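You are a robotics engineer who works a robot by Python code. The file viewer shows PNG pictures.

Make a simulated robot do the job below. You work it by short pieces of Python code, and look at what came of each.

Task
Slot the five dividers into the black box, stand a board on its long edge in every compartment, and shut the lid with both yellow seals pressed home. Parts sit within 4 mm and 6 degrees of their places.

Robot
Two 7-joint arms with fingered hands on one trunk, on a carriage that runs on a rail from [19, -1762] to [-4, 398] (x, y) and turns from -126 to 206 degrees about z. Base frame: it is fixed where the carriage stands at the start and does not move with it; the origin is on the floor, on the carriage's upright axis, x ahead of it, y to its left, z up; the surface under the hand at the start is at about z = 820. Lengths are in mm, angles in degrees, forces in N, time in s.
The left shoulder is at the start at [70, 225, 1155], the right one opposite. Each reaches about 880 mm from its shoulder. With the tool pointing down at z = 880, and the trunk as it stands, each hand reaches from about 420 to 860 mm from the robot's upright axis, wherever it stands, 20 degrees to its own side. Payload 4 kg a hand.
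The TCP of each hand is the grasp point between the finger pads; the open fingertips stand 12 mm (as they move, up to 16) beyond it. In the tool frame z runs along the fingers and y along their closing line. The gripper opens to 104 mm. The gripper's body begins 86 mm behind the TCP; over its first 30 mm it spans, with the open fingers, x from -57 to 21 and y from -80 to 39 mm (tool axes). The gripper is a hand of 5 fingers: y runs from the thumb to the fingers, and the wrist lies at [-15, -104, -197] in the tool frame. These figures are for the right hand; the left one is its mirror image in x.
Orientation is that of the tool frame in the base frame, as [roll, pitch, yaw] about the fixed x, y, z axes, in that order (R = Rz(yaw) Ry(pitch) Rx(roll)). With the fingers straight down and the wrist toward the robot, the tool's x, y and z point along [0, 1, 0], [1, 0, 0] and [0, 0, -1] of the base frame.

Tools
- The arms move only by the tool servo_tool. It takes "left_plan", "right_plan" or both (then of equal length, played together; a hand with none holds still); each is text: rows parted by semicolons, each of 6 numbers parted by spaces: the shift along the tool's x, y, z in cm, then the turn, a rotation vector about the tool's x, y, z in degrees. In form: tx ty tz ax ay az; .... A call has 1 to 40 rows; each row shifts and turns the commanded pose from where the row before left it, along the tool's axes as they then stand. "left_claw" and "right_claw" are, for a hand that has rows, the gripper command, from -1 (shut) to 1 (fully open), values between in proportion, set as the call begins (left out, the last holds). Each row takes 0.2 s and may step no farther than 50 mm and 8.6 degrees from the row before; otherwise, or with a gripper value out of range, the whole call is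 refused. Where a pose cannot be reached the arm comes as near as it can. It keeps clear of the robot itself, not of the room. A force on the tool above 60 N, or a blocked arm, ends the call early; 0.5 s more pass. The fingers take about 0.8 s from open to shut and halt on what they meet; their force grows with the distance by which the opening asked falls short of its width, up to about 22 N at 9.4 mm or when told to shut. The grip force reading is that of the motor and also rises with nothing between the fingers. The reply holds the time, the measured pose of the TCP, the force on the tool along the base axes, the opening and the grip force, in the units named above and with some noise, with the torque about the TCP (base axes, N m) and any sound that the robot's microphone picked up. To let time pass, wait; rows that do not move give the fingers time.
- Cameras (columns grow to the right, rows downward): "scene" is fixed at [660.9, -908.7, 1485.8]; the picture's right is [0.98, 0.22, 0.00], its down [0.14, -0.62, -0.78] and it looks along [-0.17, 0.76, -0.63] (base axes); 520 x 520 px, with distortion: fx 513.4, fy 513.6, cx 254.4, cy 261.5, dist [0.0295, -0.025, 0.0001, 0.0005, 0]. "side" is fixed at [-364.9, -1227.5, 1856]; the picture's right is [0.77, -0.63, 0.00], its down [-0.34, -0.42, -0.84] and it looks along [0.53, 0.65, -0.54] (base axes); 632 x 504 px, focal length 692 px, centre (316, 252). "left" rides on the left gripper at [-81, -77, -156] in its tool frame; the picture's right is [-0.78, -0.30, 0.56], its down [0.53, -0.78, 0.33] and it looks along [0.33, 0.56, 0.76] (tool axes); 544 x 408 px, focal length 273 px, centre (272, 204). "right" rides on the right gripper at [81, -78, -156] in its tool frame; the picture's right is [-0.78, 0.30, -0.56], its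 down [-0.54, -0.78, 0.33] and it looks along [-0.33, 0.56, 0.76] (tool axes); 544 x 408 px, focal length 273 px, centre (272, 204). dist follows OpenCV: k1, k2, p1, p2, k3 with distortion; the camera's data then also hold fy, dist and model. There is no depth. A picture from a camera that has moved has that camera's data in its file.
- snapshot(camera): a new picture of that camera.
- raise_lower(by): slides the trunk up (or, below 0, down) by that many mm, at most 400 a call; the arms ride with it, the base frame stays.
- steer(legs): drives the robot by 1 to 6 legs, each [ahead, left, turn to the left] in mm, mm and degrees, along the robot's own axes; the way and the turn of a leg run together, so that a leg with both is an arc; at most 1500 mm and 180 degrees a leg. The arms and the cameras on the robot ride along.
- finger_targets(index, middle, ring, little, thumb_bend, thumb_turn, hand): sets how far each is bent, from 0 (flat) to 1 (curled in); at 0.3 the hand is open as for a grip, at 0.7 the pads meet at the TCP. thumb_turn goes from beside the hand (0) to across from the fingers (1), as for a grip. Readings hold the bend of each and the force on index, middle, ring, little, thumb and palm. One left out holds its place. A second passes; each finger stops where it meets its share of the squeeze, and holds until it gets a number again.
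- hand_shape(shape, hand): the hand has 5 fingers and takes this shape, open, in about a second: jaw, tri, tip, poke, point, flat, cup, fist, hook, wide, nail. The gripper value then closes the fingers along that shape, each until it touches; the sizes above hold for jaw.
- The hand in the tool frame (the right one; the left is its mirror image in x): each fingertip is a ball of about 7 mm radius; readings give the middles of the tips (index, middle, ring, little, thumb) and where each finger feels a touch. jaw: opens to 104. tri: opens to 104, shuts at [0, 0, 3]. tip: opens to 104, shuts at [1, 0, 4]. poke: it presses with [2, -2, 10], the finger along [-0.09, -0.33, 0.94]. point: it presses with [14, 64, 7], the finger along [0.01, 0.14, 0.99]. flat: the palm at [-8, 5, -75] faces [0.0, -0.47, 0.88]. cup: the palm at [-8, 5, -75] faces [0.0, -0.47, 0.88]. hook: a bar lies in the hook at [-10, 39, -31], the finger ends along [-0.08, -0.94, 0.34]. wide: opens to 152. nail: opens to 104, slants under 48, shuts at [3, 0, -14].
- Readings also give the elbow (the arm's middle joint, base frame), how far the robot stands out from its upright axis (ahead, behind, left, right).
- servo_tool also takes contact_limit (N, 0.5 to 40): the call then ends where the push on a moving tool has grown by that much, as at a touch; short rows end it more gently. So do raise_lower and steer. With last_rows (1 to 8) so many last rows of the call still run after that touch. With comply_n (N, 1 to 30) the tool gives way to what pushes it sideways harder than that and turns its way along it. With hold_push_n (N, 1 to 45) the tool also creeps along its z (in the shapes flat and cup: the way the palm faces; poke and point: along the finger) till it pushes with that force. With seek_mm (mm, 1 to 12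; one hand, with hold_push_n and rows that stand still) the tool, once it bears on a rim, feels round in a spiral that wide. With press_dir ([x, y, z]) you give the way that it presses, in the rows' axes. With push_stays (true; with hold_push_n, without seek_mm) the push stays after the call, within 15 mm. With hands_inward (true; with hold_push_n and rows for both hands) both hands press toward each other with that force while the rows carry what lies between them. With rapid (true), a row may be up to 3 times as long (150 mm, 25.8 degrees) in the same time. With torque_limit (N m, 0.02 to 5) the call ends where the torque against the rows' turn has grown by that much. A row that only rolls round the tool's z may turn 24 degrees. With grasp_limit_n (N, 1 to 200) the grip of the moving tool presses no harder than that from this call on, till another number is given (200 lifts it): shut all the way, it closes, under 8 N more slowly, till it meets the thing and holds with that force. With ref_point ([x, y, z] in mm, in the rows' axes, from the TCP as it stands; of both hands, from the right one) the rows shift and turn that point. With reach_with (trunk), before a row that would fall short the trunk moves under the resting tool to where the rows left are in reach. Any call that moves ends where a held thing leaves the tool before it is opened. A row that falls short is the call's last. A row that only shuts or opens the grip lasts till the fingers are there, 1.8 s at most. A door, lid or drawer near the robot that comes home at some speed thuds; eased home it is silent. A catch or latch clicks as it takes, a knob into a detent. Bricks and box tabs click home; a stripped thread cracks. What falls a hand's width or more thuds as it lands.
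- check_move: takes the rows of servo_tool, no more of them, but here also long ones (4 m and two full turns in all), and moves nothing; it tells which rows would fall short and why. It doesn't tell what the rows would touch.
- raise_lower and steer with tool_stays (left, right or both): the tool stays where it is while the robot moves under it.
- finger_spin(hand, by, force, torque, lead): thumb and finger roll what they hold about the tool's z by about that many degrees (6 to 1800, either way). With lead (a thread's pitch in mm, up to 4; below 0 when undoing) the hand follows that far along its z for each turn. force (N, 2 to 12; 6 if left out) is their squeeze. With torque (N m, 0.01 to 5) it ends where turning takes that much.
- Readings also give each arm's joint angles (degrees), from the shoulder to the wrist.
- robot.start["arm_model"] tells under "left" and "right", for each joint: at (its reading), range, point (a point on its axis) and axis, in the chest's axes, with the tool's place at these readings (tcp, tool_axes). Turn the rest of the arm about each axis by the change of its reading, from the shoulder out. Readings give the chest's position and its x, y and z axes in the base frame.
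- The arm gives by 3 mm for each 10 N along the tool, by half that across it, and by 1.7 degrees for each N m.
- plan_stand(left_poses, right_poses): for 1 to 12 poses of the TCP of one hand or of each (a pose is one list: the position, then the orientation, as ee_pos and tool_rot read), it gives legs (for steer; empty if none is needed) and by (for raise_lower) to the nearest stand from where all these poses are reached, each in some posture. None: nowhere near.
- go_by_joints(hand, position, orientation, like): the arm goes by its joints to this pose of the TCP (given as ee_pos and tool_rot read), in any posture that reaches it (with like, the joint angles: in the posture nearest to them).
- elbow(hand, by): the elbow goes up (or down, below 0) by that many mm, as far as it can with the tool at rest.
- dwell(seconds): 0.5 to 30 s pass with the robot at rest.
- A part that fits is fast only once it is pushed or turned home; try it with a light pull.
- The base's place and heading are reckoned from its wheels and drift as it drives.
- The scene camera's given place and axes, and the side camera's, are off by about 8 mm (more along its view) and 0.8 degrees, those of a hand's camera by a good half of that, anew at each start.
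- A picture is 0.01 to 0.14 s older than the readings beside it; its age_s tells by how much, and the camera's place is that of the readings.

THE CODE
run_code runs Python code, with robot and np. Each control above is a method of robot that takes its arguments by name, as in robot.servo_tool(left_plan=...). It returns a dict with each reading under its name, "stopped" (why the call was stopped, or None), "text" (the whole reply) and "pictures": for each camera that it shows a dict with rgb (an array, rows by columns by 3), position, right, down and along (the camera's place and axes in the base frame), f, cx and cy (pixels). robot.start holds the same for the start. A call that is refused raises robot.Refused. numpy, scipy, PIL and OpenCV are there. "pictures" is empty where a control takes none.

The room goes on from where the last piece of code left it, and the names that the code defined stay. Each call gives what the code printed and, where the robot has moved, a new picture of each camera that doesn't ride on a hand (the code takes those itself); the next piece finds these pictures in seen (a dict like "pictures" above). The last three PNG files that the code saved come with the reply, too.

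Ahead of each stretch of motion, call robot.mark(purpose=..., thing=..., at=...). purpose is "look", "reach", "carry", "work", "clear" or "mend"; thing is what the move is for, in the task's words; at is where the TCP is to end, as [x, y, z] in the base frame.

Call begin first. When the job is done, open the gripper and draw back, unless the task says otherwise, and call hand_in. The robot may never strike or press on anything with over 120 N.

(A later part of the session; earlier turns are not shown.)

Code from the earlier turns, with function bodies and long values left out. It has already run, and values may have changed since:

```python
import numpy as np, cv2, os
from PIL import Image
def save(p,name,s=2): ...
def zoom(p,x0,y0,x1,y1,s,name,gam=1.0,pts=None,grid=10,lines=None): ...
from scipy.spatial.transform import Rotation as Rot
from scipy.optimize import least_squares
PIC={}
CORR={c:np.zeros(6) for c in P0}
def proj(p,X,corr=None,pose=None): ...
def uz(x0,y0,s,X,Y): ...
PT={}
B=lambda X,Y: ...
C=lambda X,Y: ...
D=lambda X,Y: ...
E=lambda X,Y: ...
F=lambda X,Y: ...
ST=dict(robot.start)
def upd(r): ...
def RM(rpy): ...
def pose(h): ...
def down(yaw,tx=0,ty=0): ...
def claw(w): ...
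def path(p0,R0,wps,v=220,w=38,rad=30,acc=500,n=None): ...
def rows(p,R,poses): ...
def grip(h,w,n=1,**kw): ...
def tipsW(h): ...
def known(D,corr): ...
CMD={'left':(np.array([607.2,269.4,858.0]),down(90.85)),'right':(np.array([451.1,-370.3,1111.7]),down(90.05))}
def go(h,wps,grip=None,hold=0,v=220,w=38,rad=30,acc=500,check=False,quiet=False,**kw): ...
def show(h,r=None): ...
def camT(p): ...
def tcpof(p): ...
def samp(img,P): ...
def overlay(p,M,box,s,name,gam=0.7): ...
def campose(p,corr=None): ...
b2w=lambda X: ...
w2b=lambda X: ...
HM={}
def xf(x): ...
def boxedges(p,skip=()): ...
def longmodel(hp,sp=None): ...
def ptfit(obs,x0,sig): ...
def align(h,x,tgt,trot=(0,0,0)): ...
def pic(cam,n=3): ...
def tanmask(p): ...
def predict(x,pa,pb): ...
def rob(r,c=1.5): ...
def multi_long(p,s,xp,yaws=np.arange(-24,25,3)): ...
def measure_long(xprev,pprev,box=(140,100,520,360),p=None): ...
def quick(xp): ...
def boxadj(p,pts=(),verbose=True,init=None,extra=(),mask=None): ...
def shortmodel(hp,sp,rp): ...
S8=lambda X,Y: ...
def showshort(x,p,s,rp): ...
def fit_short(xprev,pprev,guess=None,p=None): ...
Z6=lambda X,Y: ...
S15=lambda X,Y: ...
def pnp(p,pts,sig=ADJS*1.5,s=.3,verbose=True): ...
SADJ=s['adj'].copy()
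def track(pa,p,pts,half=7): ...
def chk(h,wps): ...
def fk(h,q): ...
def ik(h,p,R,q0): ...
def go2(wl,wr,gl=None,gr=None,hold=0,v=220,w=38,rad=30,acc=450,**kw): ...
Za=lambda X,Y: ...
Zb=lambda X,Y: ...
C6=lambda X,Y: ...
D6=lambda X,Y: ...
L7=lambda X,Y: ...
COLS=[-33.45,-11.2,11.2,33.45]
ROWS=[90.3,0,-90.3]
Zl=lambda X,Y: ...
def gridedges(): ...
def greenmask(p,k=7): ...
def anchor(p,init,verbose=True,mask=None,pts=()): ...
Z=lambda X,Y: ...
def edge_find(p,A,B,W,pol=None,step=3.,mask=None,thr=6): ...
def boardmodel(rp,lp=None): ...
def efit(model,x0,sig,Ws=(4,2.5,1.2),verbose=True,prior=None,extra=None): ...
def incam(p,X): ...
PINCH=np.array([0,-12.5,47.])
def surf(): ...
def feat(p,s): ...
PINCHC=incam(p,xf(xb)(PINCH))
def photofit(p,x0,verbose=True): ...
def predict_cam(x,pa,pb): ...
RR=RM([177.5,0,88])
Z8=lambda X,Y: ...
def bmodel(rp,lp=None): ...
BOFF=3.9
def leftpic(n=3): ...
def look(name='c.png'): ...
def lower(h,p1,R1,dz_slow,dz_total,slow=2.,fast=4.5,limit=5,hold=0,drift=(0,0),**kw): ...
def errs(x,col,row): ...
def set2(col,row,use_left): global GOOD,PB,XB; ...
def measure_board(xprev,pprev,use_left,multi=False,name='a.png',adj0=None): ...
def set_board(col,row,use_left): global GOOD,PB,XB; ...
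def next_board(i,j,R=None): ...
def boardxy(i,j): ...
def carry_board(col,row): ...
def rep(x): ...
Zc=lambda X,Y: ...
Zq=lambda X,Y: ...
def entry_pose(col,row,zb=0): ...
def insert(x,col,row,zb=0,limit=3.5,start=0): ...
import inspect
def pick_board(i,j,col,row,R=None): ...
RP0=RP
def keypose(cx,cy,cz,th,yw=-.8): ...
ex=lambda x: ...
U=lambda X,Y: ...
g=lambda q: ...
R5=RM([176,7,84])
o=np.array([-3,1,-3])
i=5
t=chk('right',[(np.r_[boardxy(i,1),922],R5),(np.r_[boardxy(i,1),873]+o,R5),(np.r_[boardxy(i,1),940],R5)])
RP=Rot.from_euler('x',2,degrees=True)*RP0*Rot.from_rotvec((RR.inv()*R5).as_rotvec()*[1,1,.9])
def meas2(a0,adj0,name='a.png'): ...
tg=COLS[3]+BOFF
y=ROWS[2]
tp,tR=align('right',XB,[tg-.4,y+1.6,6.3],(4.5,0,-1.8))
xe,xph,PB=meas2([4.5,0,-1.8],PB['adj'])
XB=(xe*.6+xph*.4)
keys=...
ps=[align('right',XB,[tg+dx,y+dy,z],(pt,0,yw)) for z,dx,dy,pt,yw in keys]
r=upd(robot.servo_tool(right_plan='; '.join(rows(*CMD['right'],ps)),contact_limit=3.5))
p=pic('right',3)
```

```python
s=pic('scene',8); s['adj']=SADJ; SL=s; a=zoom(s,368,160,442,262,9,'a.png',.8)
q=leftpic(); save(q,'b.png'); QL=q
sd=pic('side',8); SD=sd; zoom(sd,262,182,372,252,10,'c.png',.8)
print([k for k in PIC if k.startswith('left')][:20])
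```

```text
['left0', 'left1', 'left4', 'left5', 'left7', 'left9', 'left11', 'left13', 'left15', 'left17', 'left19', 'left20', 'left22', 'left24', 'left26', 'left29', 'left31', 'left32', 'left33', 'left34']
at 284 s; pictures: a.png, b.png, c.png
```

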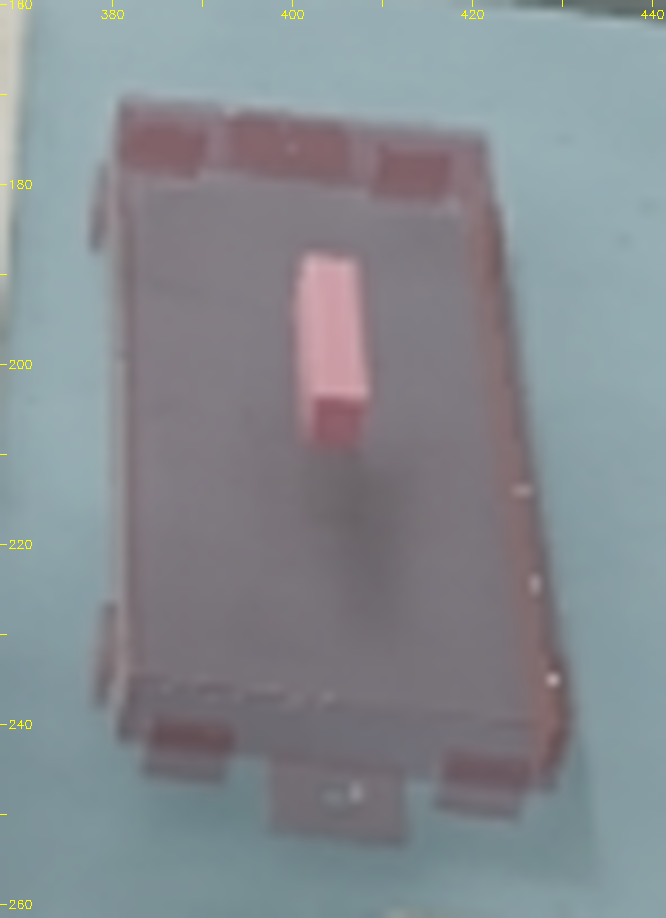

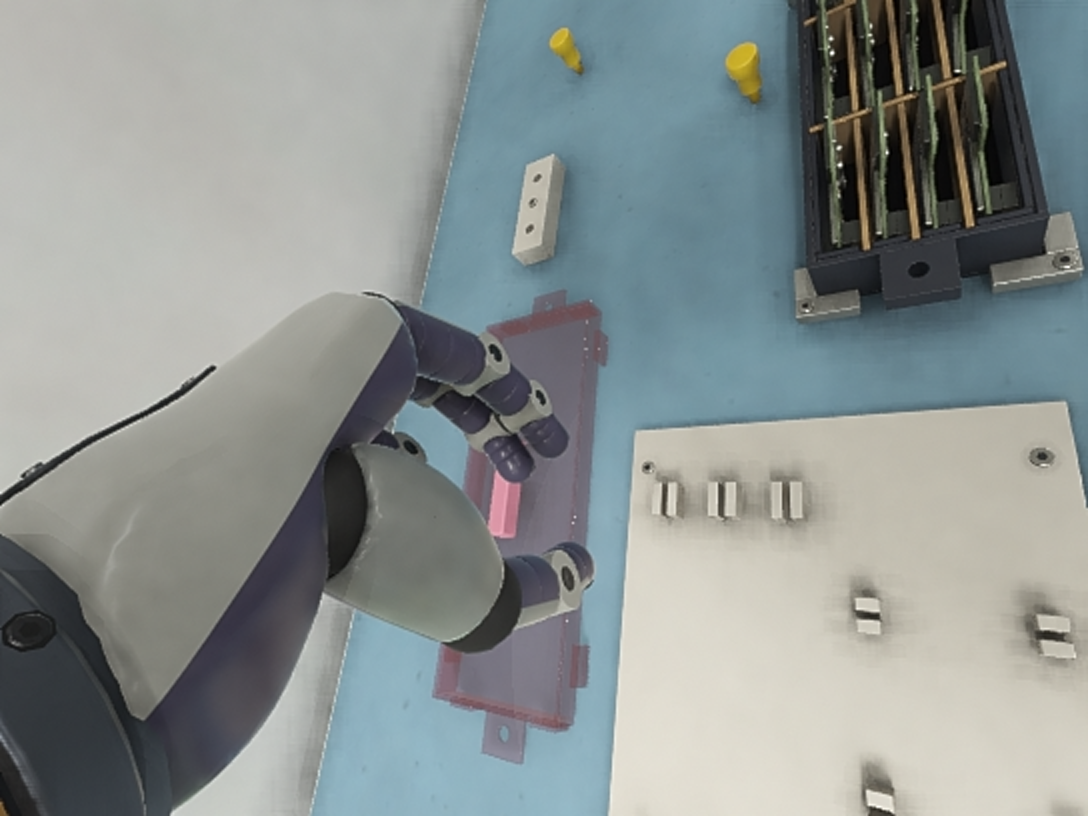

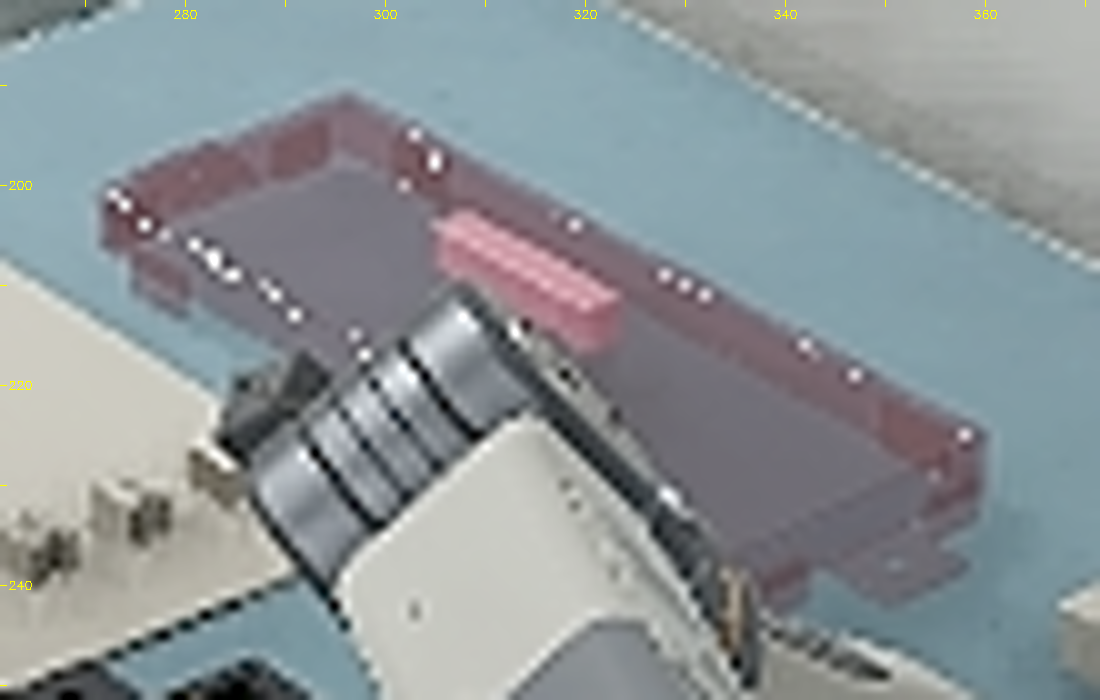

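```python
def lidvis(p):
    P=np.array([[738,10,830],[845,10,830],[835,335,830],[730,335,830],[788,173,863]]); uv=proj(p,P); t,R=campose(p); d=(P-t)@R[:,2]
    h,w=p['rgb'].shape[:2]; return int(((uv[:,0]>0)&(uv[:,0]<w)&(uv[:,1]>0)&(uv[:,1]<h)&(d>0)).sum()),np.round(uv.min(0)).tolist(),np.round(uv.max(0)).tolist(),round(d[-1])
for k,p in PIC.items():
    if p['cam'] in('left','right'):
        v=lidvis(p)
        if v[0]>=4 and (p['cam']=='right' or int(k[4:])<80): print(k,v,np.round(p['tcp'][0]),'adj' in p)
zoom(QL,200,135,320,390,4,'a.png',.8)
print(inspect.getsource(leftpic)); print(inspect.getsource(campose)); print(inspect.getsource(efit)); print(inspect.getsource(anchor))
```

```text
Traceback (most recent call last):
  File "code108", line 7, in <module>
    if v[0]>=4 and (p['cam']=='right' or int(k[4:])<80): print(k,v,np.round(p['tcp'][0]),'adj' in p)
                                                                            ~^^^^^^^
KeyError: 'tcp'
at 284 s; pictures: none, as the robot has not moved
```

```python
for k,p in PIC.items():
    if p.get('cam') in('left','right'):
        v=lidvis(p)
        if v[0]>=4 and (p['cam']=='right' or int(k[4:])<80): print(k,v,np.round(p['position']),'adj' in p)
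zoom(QL,200,135,320,390,4,'a.png',.8)
```

```text
left0 (5, [235.0, 170.0], [383.0, 297.0], 535) [ 547.   -8. 1308.] False
left1 (4, [229.0, -29.0], [515.0, 206.0], 303) [ 532.  187. 1079.] False
left5 (5, [83.0, 122.0], [203.0, 270.0], 465) [ 443. -178. 1066.] True
left7 (5, [107.0, 120.0], [222.0, 253.0], 486) [ 436. -190. 1045.] True
left9 (5, [103.0, 123.0], [220.0, 257.0], 483) [ 432. -186. 1042.] True
left11 (5, [82.0, 112.0], [199.0, 254.0], 460) [ 432. -188. 1004.] False
left15 (5, [101.0, 134.0], [222.0, 270.0], 472) [ 454. -184. 1050.] True
left17 (5, [96.0, 136.0], [218.0, 271.0], 473) [ 450. -189. 1041.] True
left19 (5, [76.0, 120.0], [198.0, 263.0], 447) [ 451. -189. 1004.] False
left20 (5, [97.0, 142.0], [221.0, 279.0], 460) [ 476. -187. 1049.] True
left22 (5, [74.0, 156.0], [207.0, 312.0], 438) [ 470. -169. 1054.] True
left24 (5, [74.0, 156.0], [207.0, 312.0], 438) [ 470. -169. 1055.] True
left26 (5, [101.0, 131.0], [222.0, 268.0], 459) [ 486. -193. 1049.] True
left29 (5, [95.0, 148.0], [220.0, 291.0], 457) [ 476. -182. 1058.] True
left31 (5, [95.0, 148.0], [219.0, 291.0], 457) [ 476. -182. 1058.] True
left32 (5, [95.0, 148.0], [219.0, 291.0], 458) [ 476. -182. 1058.] True
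left33 (5, [95.0, 148.0], [219.0, 291.0], 457) [ 476. -182. 1058.] True
left34 (5, [91.0, 132.0], [215.0, 274.0], 451) [ 486. -188. 1052.] True
left36 (5, [85.0, 127.0], [211.0, 269.0], 445) [ 487. -186. 1048.] False
left37 (5, [86.0, 127.0], [212.0, 270.0], 445) [ 487. -186. 1048.] True
left39 (5, [85.0, 132.0], [211.0, 276.0], 444) [ 487. -184. 1051.] True
left41 (5, [63.0, 120.0], [192.0, 273.0], 419) [ 486. -183. 1016.] False
left76 (5, [221.0, 145.0], [303.0, 383.0], 382) [ 544.  234. 1155.] False
at 284 s; pictures: a.png
```

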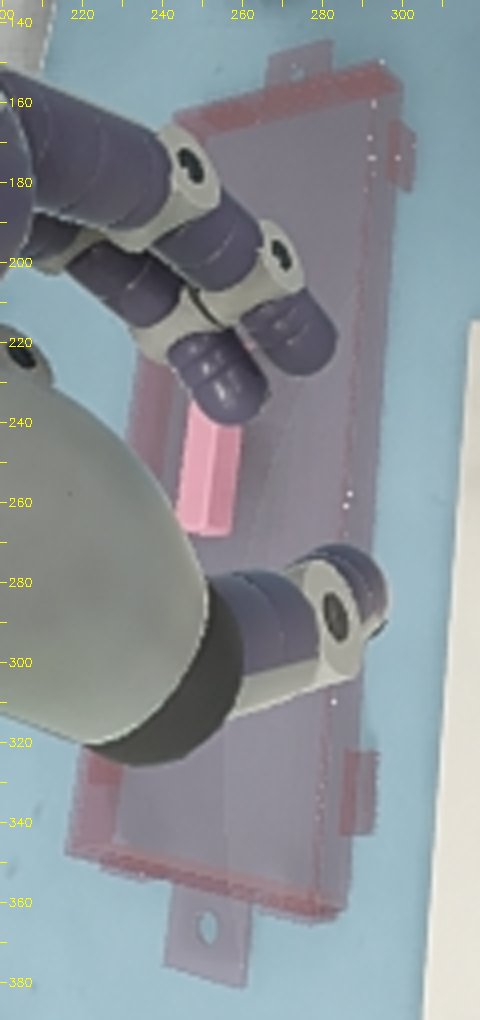

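```python
save(PIC['left1'],'a.png'); zoom(PIC['left24'],65,145,215,320,6,'b.png',.9); save(PIC['right80'],'c.png') if 'right80' in PIC else None
print(CORR)
```

```text
{'scene': array([ 1.8, -2.5,  1.7,  0.3,  0.5, -0.9]), 'side': array([ -1.1, -10.2,   2.4,  -0.1,   0.3,  -0.1]), 'left': array([ 1.6,  2. , -2.1, -0. , -0.2,  0.2]), 'right': array([-1.2, -0.1,  8.6, -0.3, -0.2,  0.2])}
at 284 s; pictures: a.png, b.png, c.png
```

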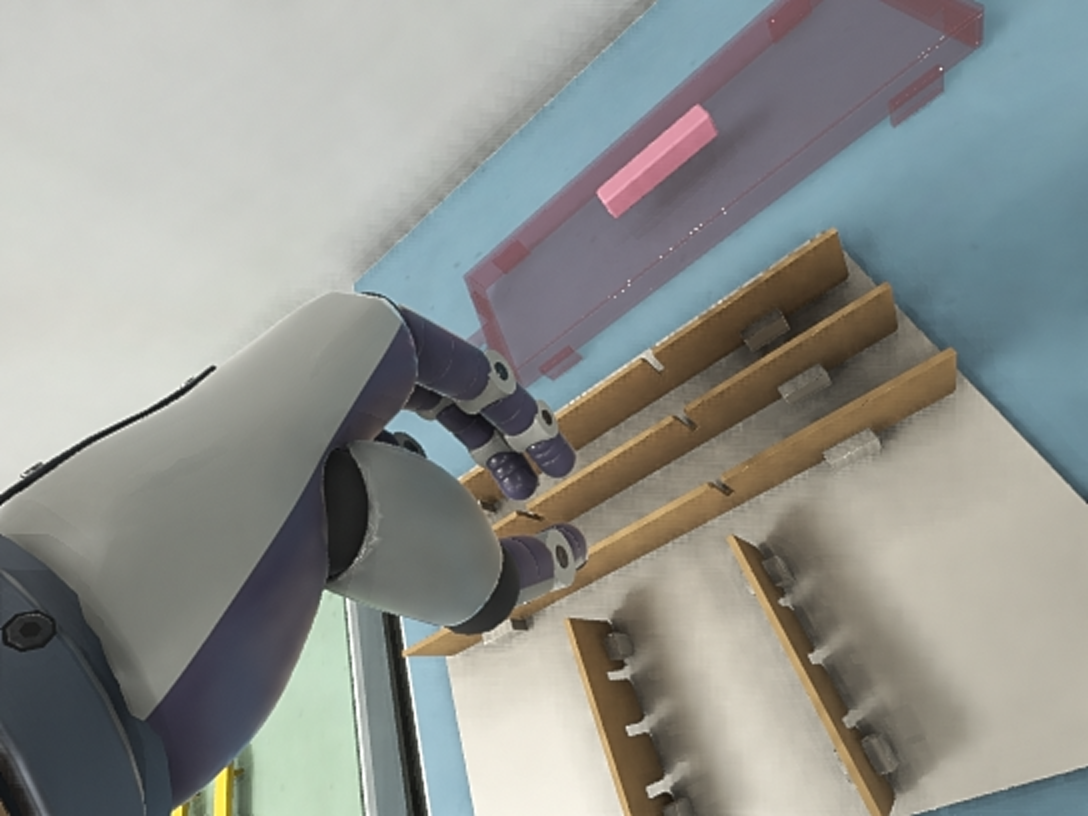

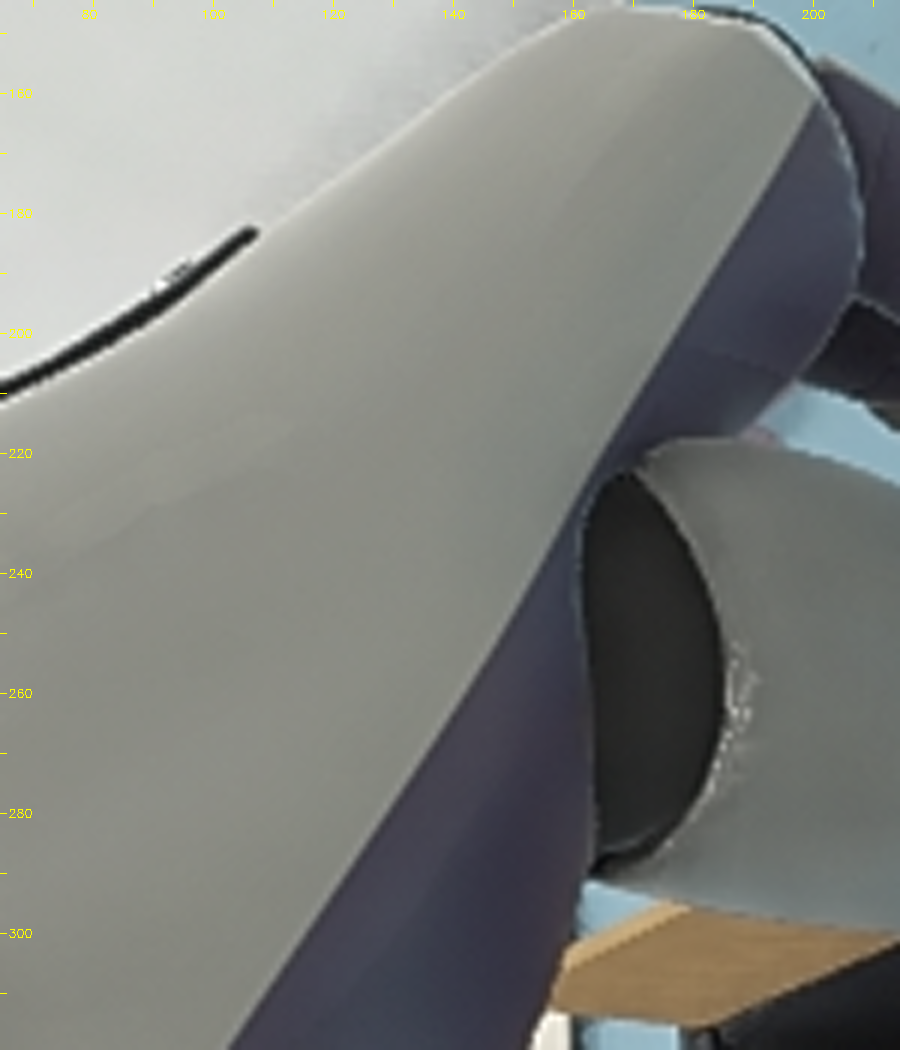

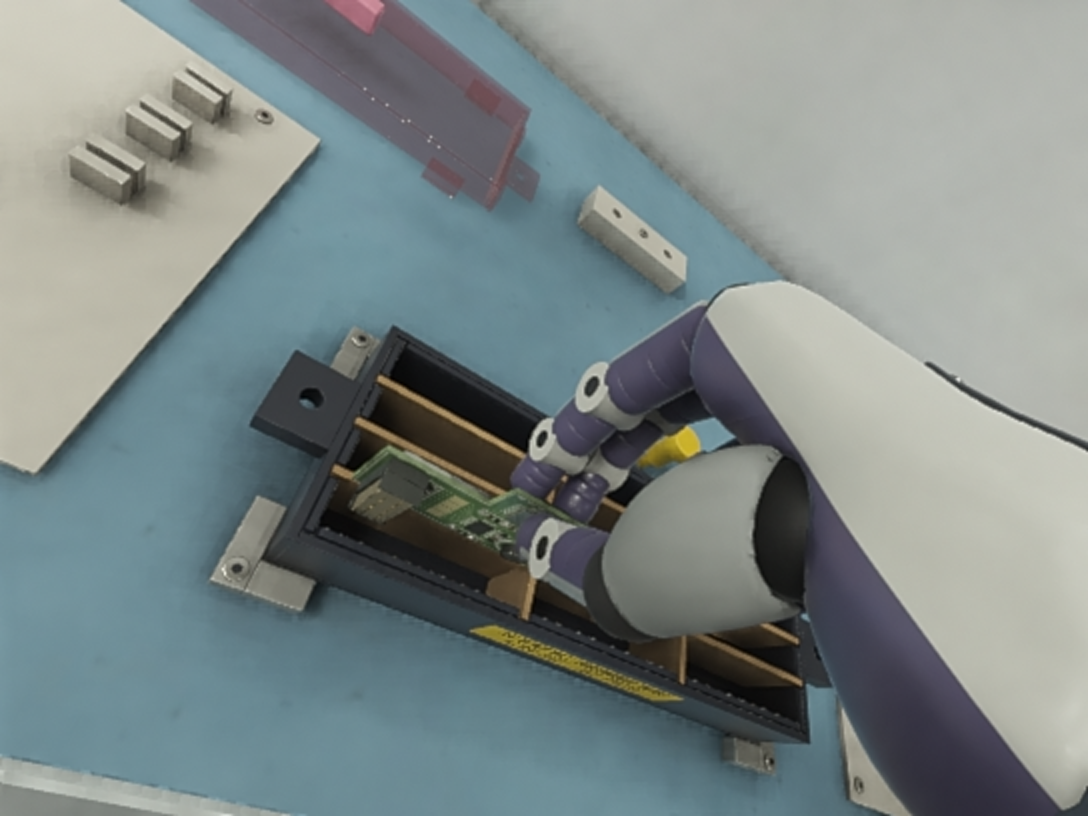

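```python
L1=PIC['left1']; R80=PIC['right80']
a=zoom(L1,370,0,500,115,8,None,.9); Image.fromarray(a).save('a.png')
a=zoom(L1,225,45,370,200,7,None,.9); Image.fromarray(a).save('b.png')
a=zoom(R80,155,0,285,115,8,None,.9); Image.fromarray(a).save('c.png')
print(R80.get('adj'),L1.get('adj'),QL['adj'],SADJ)
```

```text
[ 0.7  1.8  1.6  0.1 -0.1  0.5] None [ 0.6 -4.2 -1.9 -0.2 -0.4  0.5] [-1.5 -0.3  0.  -0.  -0.  -0. ]
at 284 s; pictures: a.png, b.png, c.png
```

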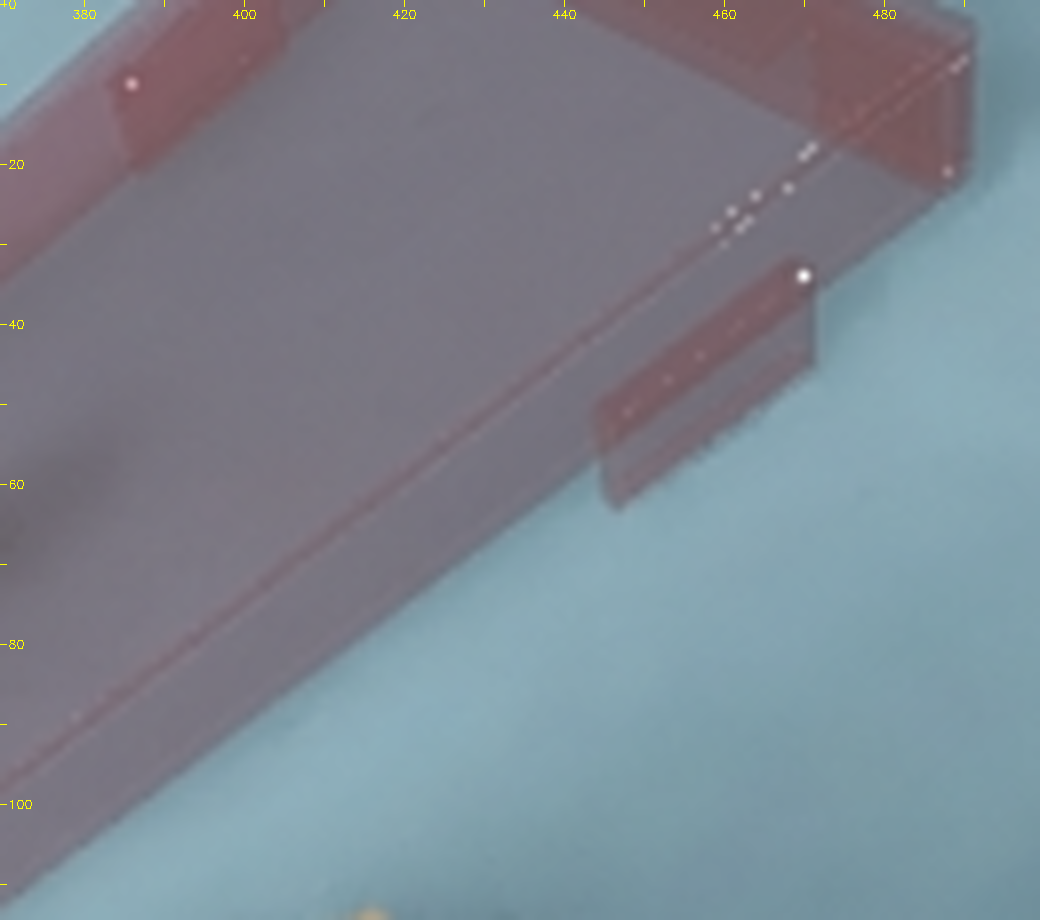

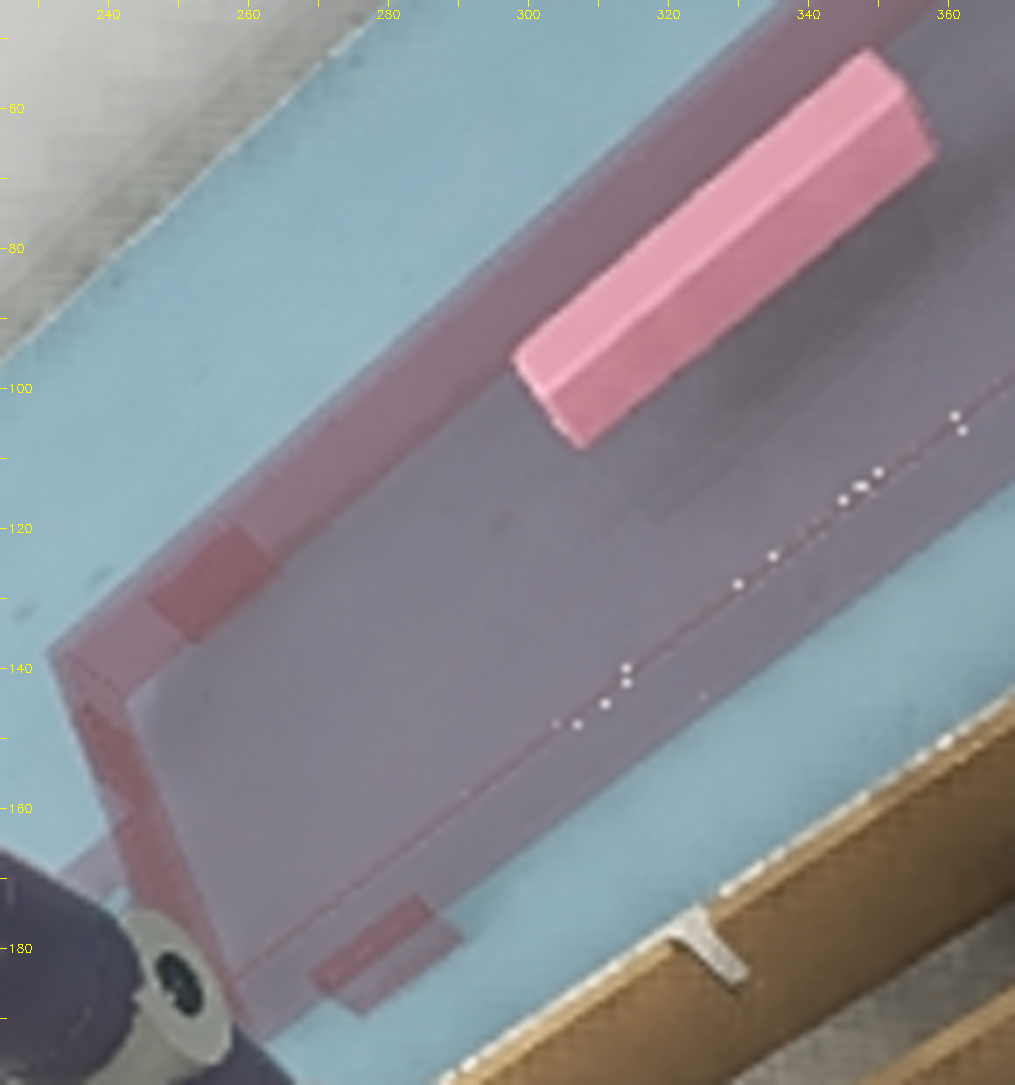

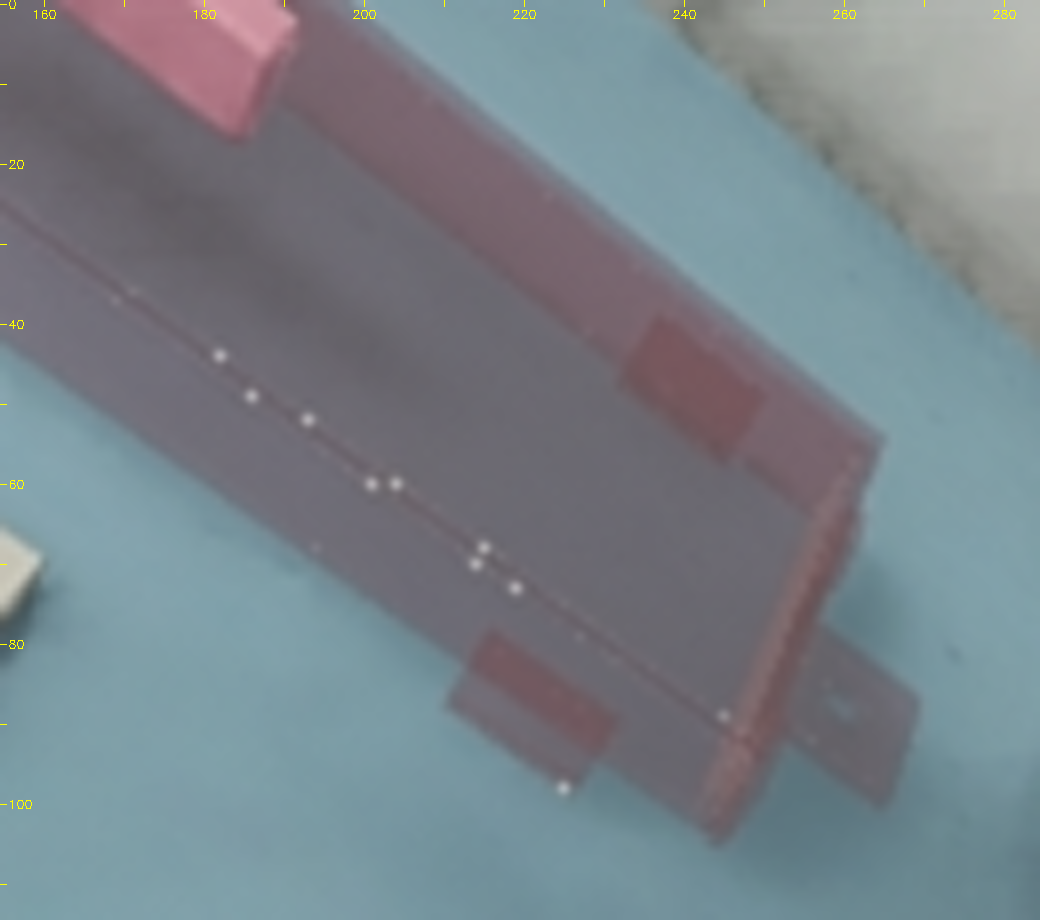

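```python
QL=leftpic(8)
zoom(QL,210,310,305,390,11,'a.png',.9); zoom(QL,235,138,312,200,13,'b.png',.9); zoom(QL,228,215,300,280,13,'c.png',.9);
```

```text
at 284 s; pictures: a.png, b.png, c.png
```

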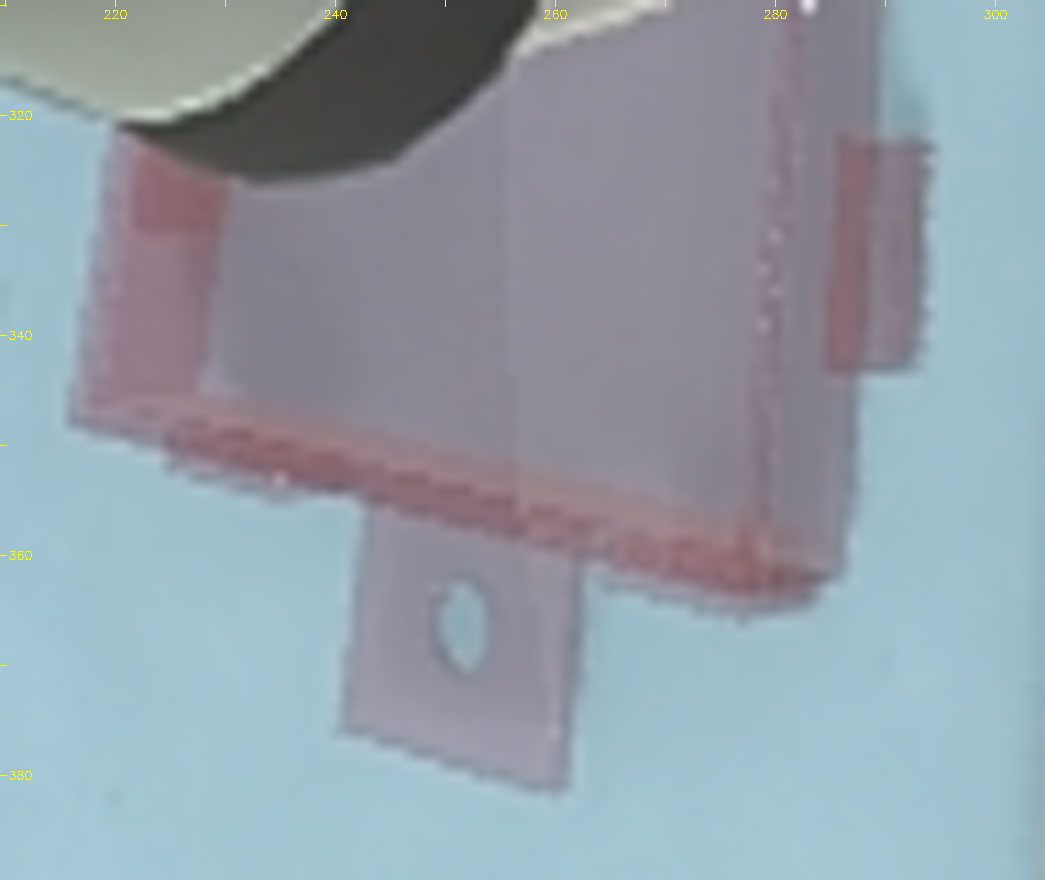

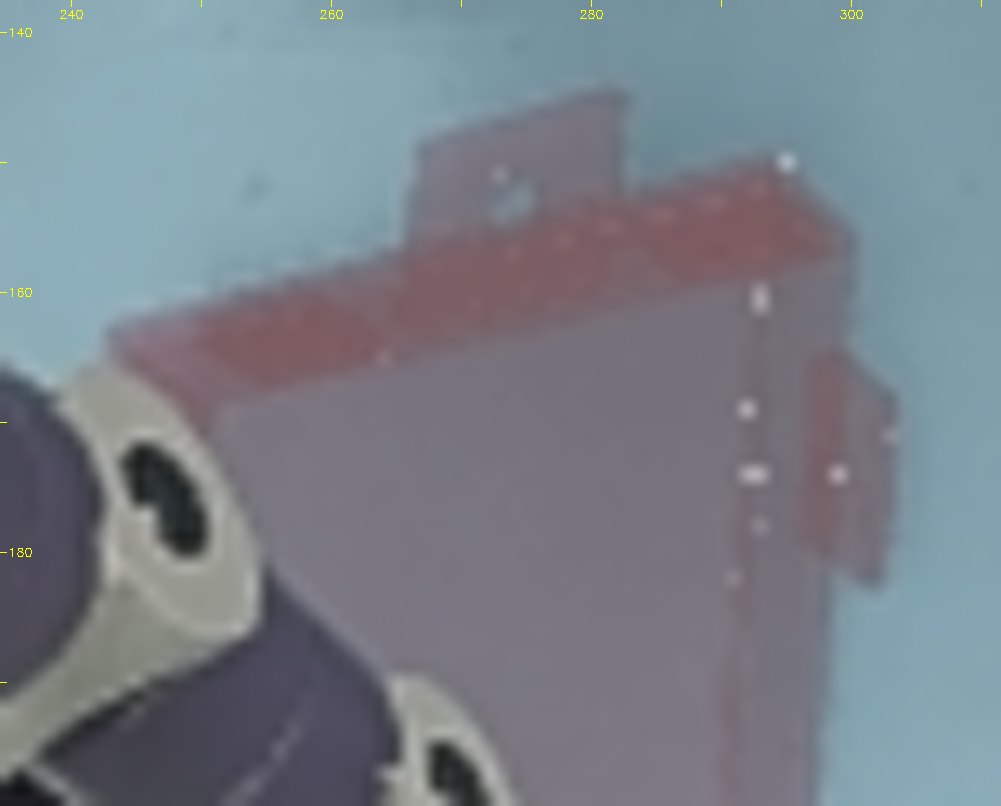

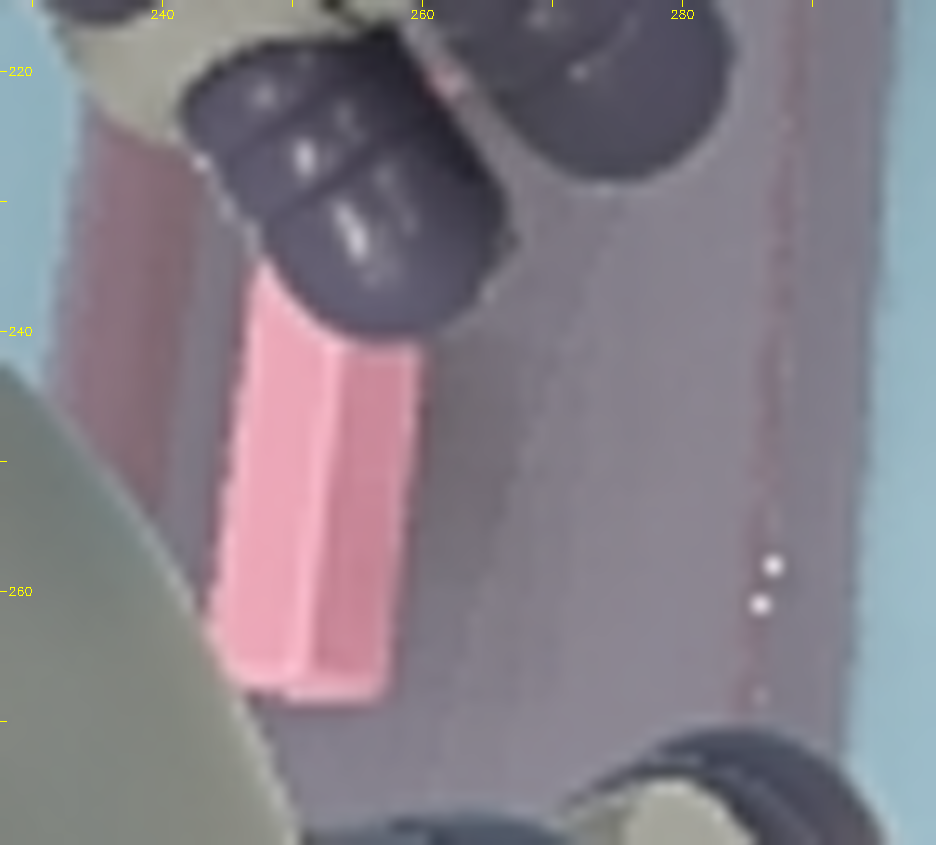

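```python
NM=['a','b','H','hw','hl','hh','tw','te','tt','hy','gx','g1','g2','gd','e1','e2','ey']
V0=dict(a=50.7,b=142.7,H=20,hw=6,hl=35,hh=36,tw=16,te=170.8,tt=2,hy=157.4,gx=54,g1=98,g2=128,gd=7,e1=22,e2=42,ey=146)
O=[]
def ad(p,crop,L):
    for e,X,Y in L: O.append((p,e,np.array(uz(*crop,X,Y))))
ad(QL,(210,310,11),[('a,b,H',68,422),('-a,b,0',845,575),('tw,te,tt',337,730),('-tw,te,tt/2',568,793),('0,hy,tt/2',462,626),('-gx,g1,-gd',935,143),('-gx,g2,-gd',922,370)])
ad(QL,(235,138,13),[('a,-b,H',105,330),('-a,-b,H',785,152),('-a,-b,0',858,232),('tw,-te,tt',418,143),('-tw,-te,tt/2',630,88),('0,-hy,tt/2',512,198),('-gx,-g2,-gd',898,398),('-gx,-g1,-gd',884,590)])
ad(QL,(228,215,13),[('-hw,hl,H',385,698),('-hw,hl,hh',300,692)])
ad(L1,(370,0,8),[('-a,-b,H',975,45),('-a,-b,0',968,182),('-gx,-g2,-gd',816,365),('-gx,-g1,-gd',617,512)])
ad(L1,(225,45,7),[('a,b,H',46,653),('hw,-hl,hh',868,47),('-hw,-hl,hh',905,88),('-hw,-hl,H',937,153),('hw,hl,hh',511,357),('-hw,hl,hh',548,402),('-hw,hl,H',581,449),('-gx,g1,-gd',465,938),('-gx,g2,-gd',361,1018)])
ad(R80,(155,0,8),[('a,-b,H',886,438),('-a,-b,0',720,848),('tw,-te,tt/2',920,700),('-tw,-te,0',884,810),('0,-hy,tt/2',843,708),('-gx,-g1,-gd',445,706),('-gx,-g2,-gd',572,795),('-hw,-hl,H',240,141),('hw,-hl,hh',299,18),('-hw,-hl,hh',276,55)])
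ad(SL,(368,160,9),[('-a,b,H',118,97),('a,b,H',487,132),('-a,-b,0',117,740),('a,-b,0',556,790),('-tw,-te,0',269,833),('tw,-te,0',408,846),('0,-hy,tt/2',338,795),('-hw,hl,hh',302,254),('hw,hl,hh',356,257),('hw,-hl,hh',369,397),('-hw,-hl,hh',312,395),('hw,-hl,H',361,449),('-hw,-hl,H',313,447),('-e2,-ey,-gd',140,777),('-e1,-ey,-gd',226,785),('e1,-ey,-gd',436,810),('e2,-ey,-gd',521,820)])
ad(SD,(262,182,10),[('a,b,H',348,91),('-a,b,H',100,200),('a,-b,H',988,432),('0,-hy,tt/2',897,563),('tw,-te,tt/2',970,568),('-tw,-te,0',888,607),('hw,hl,hh',468,209),('hw,-hl,hh',621,297),('-hw,-hl,H',590,353)])
PS=[QL,L1,R80,SL,SD]; A0=[np.array(p.get('adj',np.zeros(6)),float) for p in PS]; SG=[[.7]*3+[.15]*3,[2.5]*3+[.3]*3,[1]*3+[.2]*3,[.7]*3+[.06]*3,[1.5]*3+[.1]*3]
def resl(z,each=False):
    V=dict(zip(NM,z[4:4+len(NM)])); R=Rot.from_euler('z',z[3],degrees=True); ad_=z[4+len(NM):].reshape(-1,6); r=[]
    ps={id(p):campose(dict(p,adj=a)) for p,a in zip(PS,ad_)}
    for p,e,uv in O: r.append(proj(p,z[:3]+R.apply(eval(e,{},V)),pose=ps[id(p)])[0]-uv)
    if each: return r
    return np.r_[rob(np.concatenate(r)/.4,2),((ad_-A0)/SG).ravel(),(V['tt']-2.5)/.7,(V['hy']-157.4)/.4,(V['ey']-V['b']-(V['gx']-V['a']))/.7,(z[2]-V['gd']-820)/1.5]
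z0=np.r_[788,173,827,2,[V0[k] for k in NM],np.ravel(A0)]
so=least_squares(resl,z0); z=so.x; LV=dict(zip(NM,z[4:4+len(NM)])); LID0=z[:4].copy()
sdv=np.sqrt(np.diag(np.linalg.pinv(so.jac.T@so.jac)))
print(np.round(z[:4],2),np.round(sdv[:4],2)); print({k:(round(v,1),round(s_,1)) for (k,v),s_ in zip(LV.items(),sdv[4:])}); print(np.round(z[4+len(NM):].reshape(-1,6)-A0,2))
print([(e,np.round(r,1).tolist()) for (p,e,_),r in zip(O,resl(z,True)) if np.abs(r).max()>.8])
```

```text
[788.1 170.3 829.    2.2] [0.9 0.9 0.8 0.1]
{'a': (np.float64(51.0), np.float64(0.3)), 'b': (np.float64(143.1), np.float64(0.3)), 'H': (np.float64(20.0), np.float64(0.4)), 'hw': (np.float64(6.0), np.float64(0.2)), 'hl': (np.float64(34.6), np.float64(0.2)), 'hh': (np.float64(35.4), np.float64(0.4)), 'tw': (np.float64(16.4), np.float64(0.3)), 'te': (np.float64(171.6), np.float64(0.4)), 'tt': (np.float64(2.8), np.float64(0.5)), 'hy': (np.float64(157.7), np.float64(0.3)), 'gx': (np.float64(54.5), np.float64(0.6)), 'g1': (np.float64(98.4), np.float64(0.3)), 'g2': (np.float64(122.7), np.float64(0.4)), 'gd': (np.float64(6.7), np.float64(0.7)), 'e1': (np.float64(24.4), np.float64(0.6)), 'e2': (np.float64(44.2), np.float64(0.6)), 'ey': (np.float64(146.9), np.float64(0.9))}
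[[ 0.4  0.1  0.8  0.   0.1 -0.3]
 [ 0.3  0.  -3.1  0.  -0.1  0.1]
 [-0.3 -0.4 -0.2  0.1  0.1 -0.1]
 [ 0.  -0.1 -0.   0.   0.   0. ]
 [ 0.1 -0.1 -0.3  0.1 -0.   0. ]]
[('-a,-b,H', [-0.9, 0.1]), ('0,-hy,tt/2', [-0.0, 1.0]), ('-hw,hl,hh', [-0.0, -0.9]), ('-a,-b,H', [0.0, -2.2]), ('-hw,hl,hh', [-1.3, -0.9]), ('-a,-b,0', [-1.7, -2.2]), ('-hw,-hl,hh', [0.8, -0.0]), ('-a,b,H', [-0.5, -1.2])]
at 284 s; pictures: none, as the robot has not moved
```

```python
for p,a in zip(PS,z[4+len(NM):].reshape(-1,6)):
    if p in (L1,) if False else p is L1: p['adj']=a
a=zoom(QL,352,12,392,60,14,None,.9); b=zoom(QL,264,4,304,52,14,None,.9); Image.fromarray(np.hstack([a,b])).save('a.png')
a=zoom(SL,305,255,335,295,16,None,.9); b=zoom(SL,399,318,429,358,16,None,.9); Image.fromarray(np.hstack([a,b])).save('b.png')
best=[]
for k,p in PIC.items():
    if p.get('cam') in('left','right'):
        for nm in('seal1','seal2'):
            X=np.array(PT[nm]); X=np.r_[X[:2],845]; uv=proj(p,[X])[0]; t,R=campose(p); d=(X-t)@R[:,2]
            if 15<uv[0]<530 and 20<uv[1]<390 and d>0 and not HM[p['cam']][int(uv[1]),int(uv[0])]: best.append((round(d),k,nm,np.round(uv).tolist(),'adj' in p))
best.sort(); print(best[:25]); print([b for b in best if b[2]=='seal2'][:12]); print(PT['seal1'],PT['seal2'])
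```

```text
[(201, 'right173', 'seal1', [195.0, 160.0], False), (208, 'right168', 'seal1', [214.0, 134.0], False), (218, 'right165', 'seal1', [182.0, 147.0], True), (222, 'right167', 'seal1', [189.0, 145.0], True), (226, 'right162', 'seal1', [193.0, 155.0], True), (227, 'left41', 'seal1', [305.0, 167.0], False), (229, 'right161', 'seal1', [196.0, 158.0], False), (230, 'right172', 'seal1', [172.0, 186.0], True), (231, 'right171', 'seal1', [174.0, 190.0], True), (239, 'right156', 'seal1', [226.0, 136.0], False), (241, 'right160', 'seal1', [185.0, 168.0], True), (242, 'left19', 'seal1', [297.0, 151.0], False), (249, 'left37', 'seal1', [322.0, 182.0], True), (249, 'right159', 'seal1', [186.0, 175.0], True), (250, 'left36', 'seal1', [322.0, 182.0], False), (251, 'left26', 'seal1', [330.0, 187.0], True), (251, 'left39', 'seal1', [323.0, 184.0], True), (253, 'left11', 'seal1', [293.0, 135.0], False), (253, 'left34', 'seal1', [324.0, 185.0], True), (255, 'left20', 'seal1', [328.0, 191.0], True), (255, 'right151', 'seal1', [239.0, 122.0], False), (259, 'left45', 'seal1', [236.0, 314.0], True), (261, 'left22', 'seal1', [319.0, 192.0], True), (261, 'left24', 'seal1', [319.0, 192.0], True), (261, 'left29', 'seal1', [328.0, 193.0], True)]
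[(311, 'left20', 'seal2', [380.0, 23.0], True), (321, 'left29', 'seal2', [370.0, 28.0], True), (321, 'left31', 'seal2', [370.0, 28.0], True), (321, 'left32', 'seal2', [369.0, 28.0], True), (321, 'left33', 'seal2', [370.0, 28.0], True), (334, 'left22', 'seal2', [350.0, 35.0], True), (334, 'left24', 'seal2', [350.0, 35.0], True), (352, 'right173', 'seal2', [330.0, 122.0], False), (376, 'right156', 'seal2', [352.0, 112.0], False), (376, 'right162', 'seal2', [320.0, 119.0], True), (376, 'right172', 'seal2', [308.0, 135.0], True), (377, 'right168', 'seal2', [325.0, 122.0], False)]
[ 629.3 -135.9  862.5] [ 801.5 -262.8  862.3]
at 284 s; pictures: a.png, b.png
```

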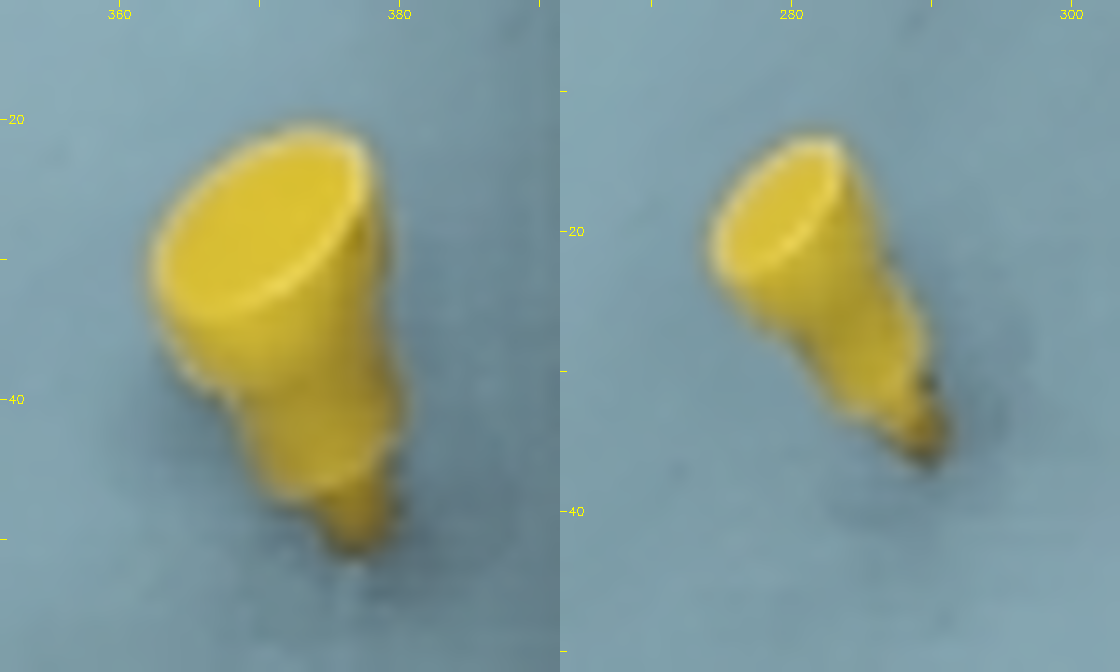

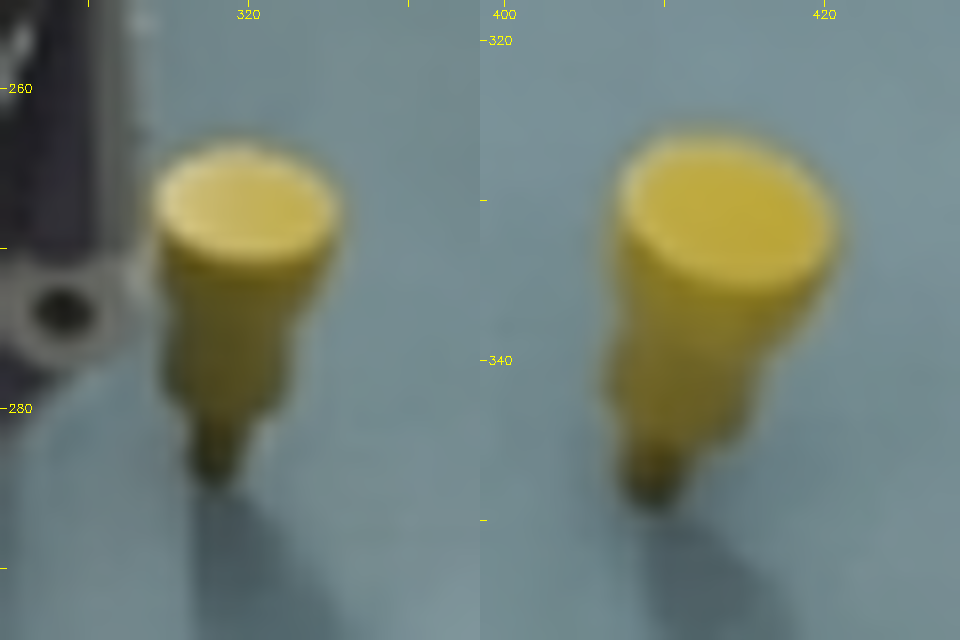

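```python
ims=[]
for k,(u,v) in [('right173',(195,160)),('left37',(322,182)),('right165',(182,147))]:
    ims.append(zoom(PIC[k],u-34,v-34,u+34,v+34,7,None,.9))
Image.fromarray(np.hstack(ims)).save('a.png')
ims=[]
for k,(u,v) in [('right173',(330,122)),('left20',(380,34))]:
    ims.append(zoom(PIC[k],u-34,v-34,u+34,v+34,8,None,.9))
ims.append(zoom(SD,408,258,442,292,16,None,.9))
Image.fromarray(np.hstack(ims)).save('b.png')
```

```text
at 284 s; pictures: a.png, b.png
```

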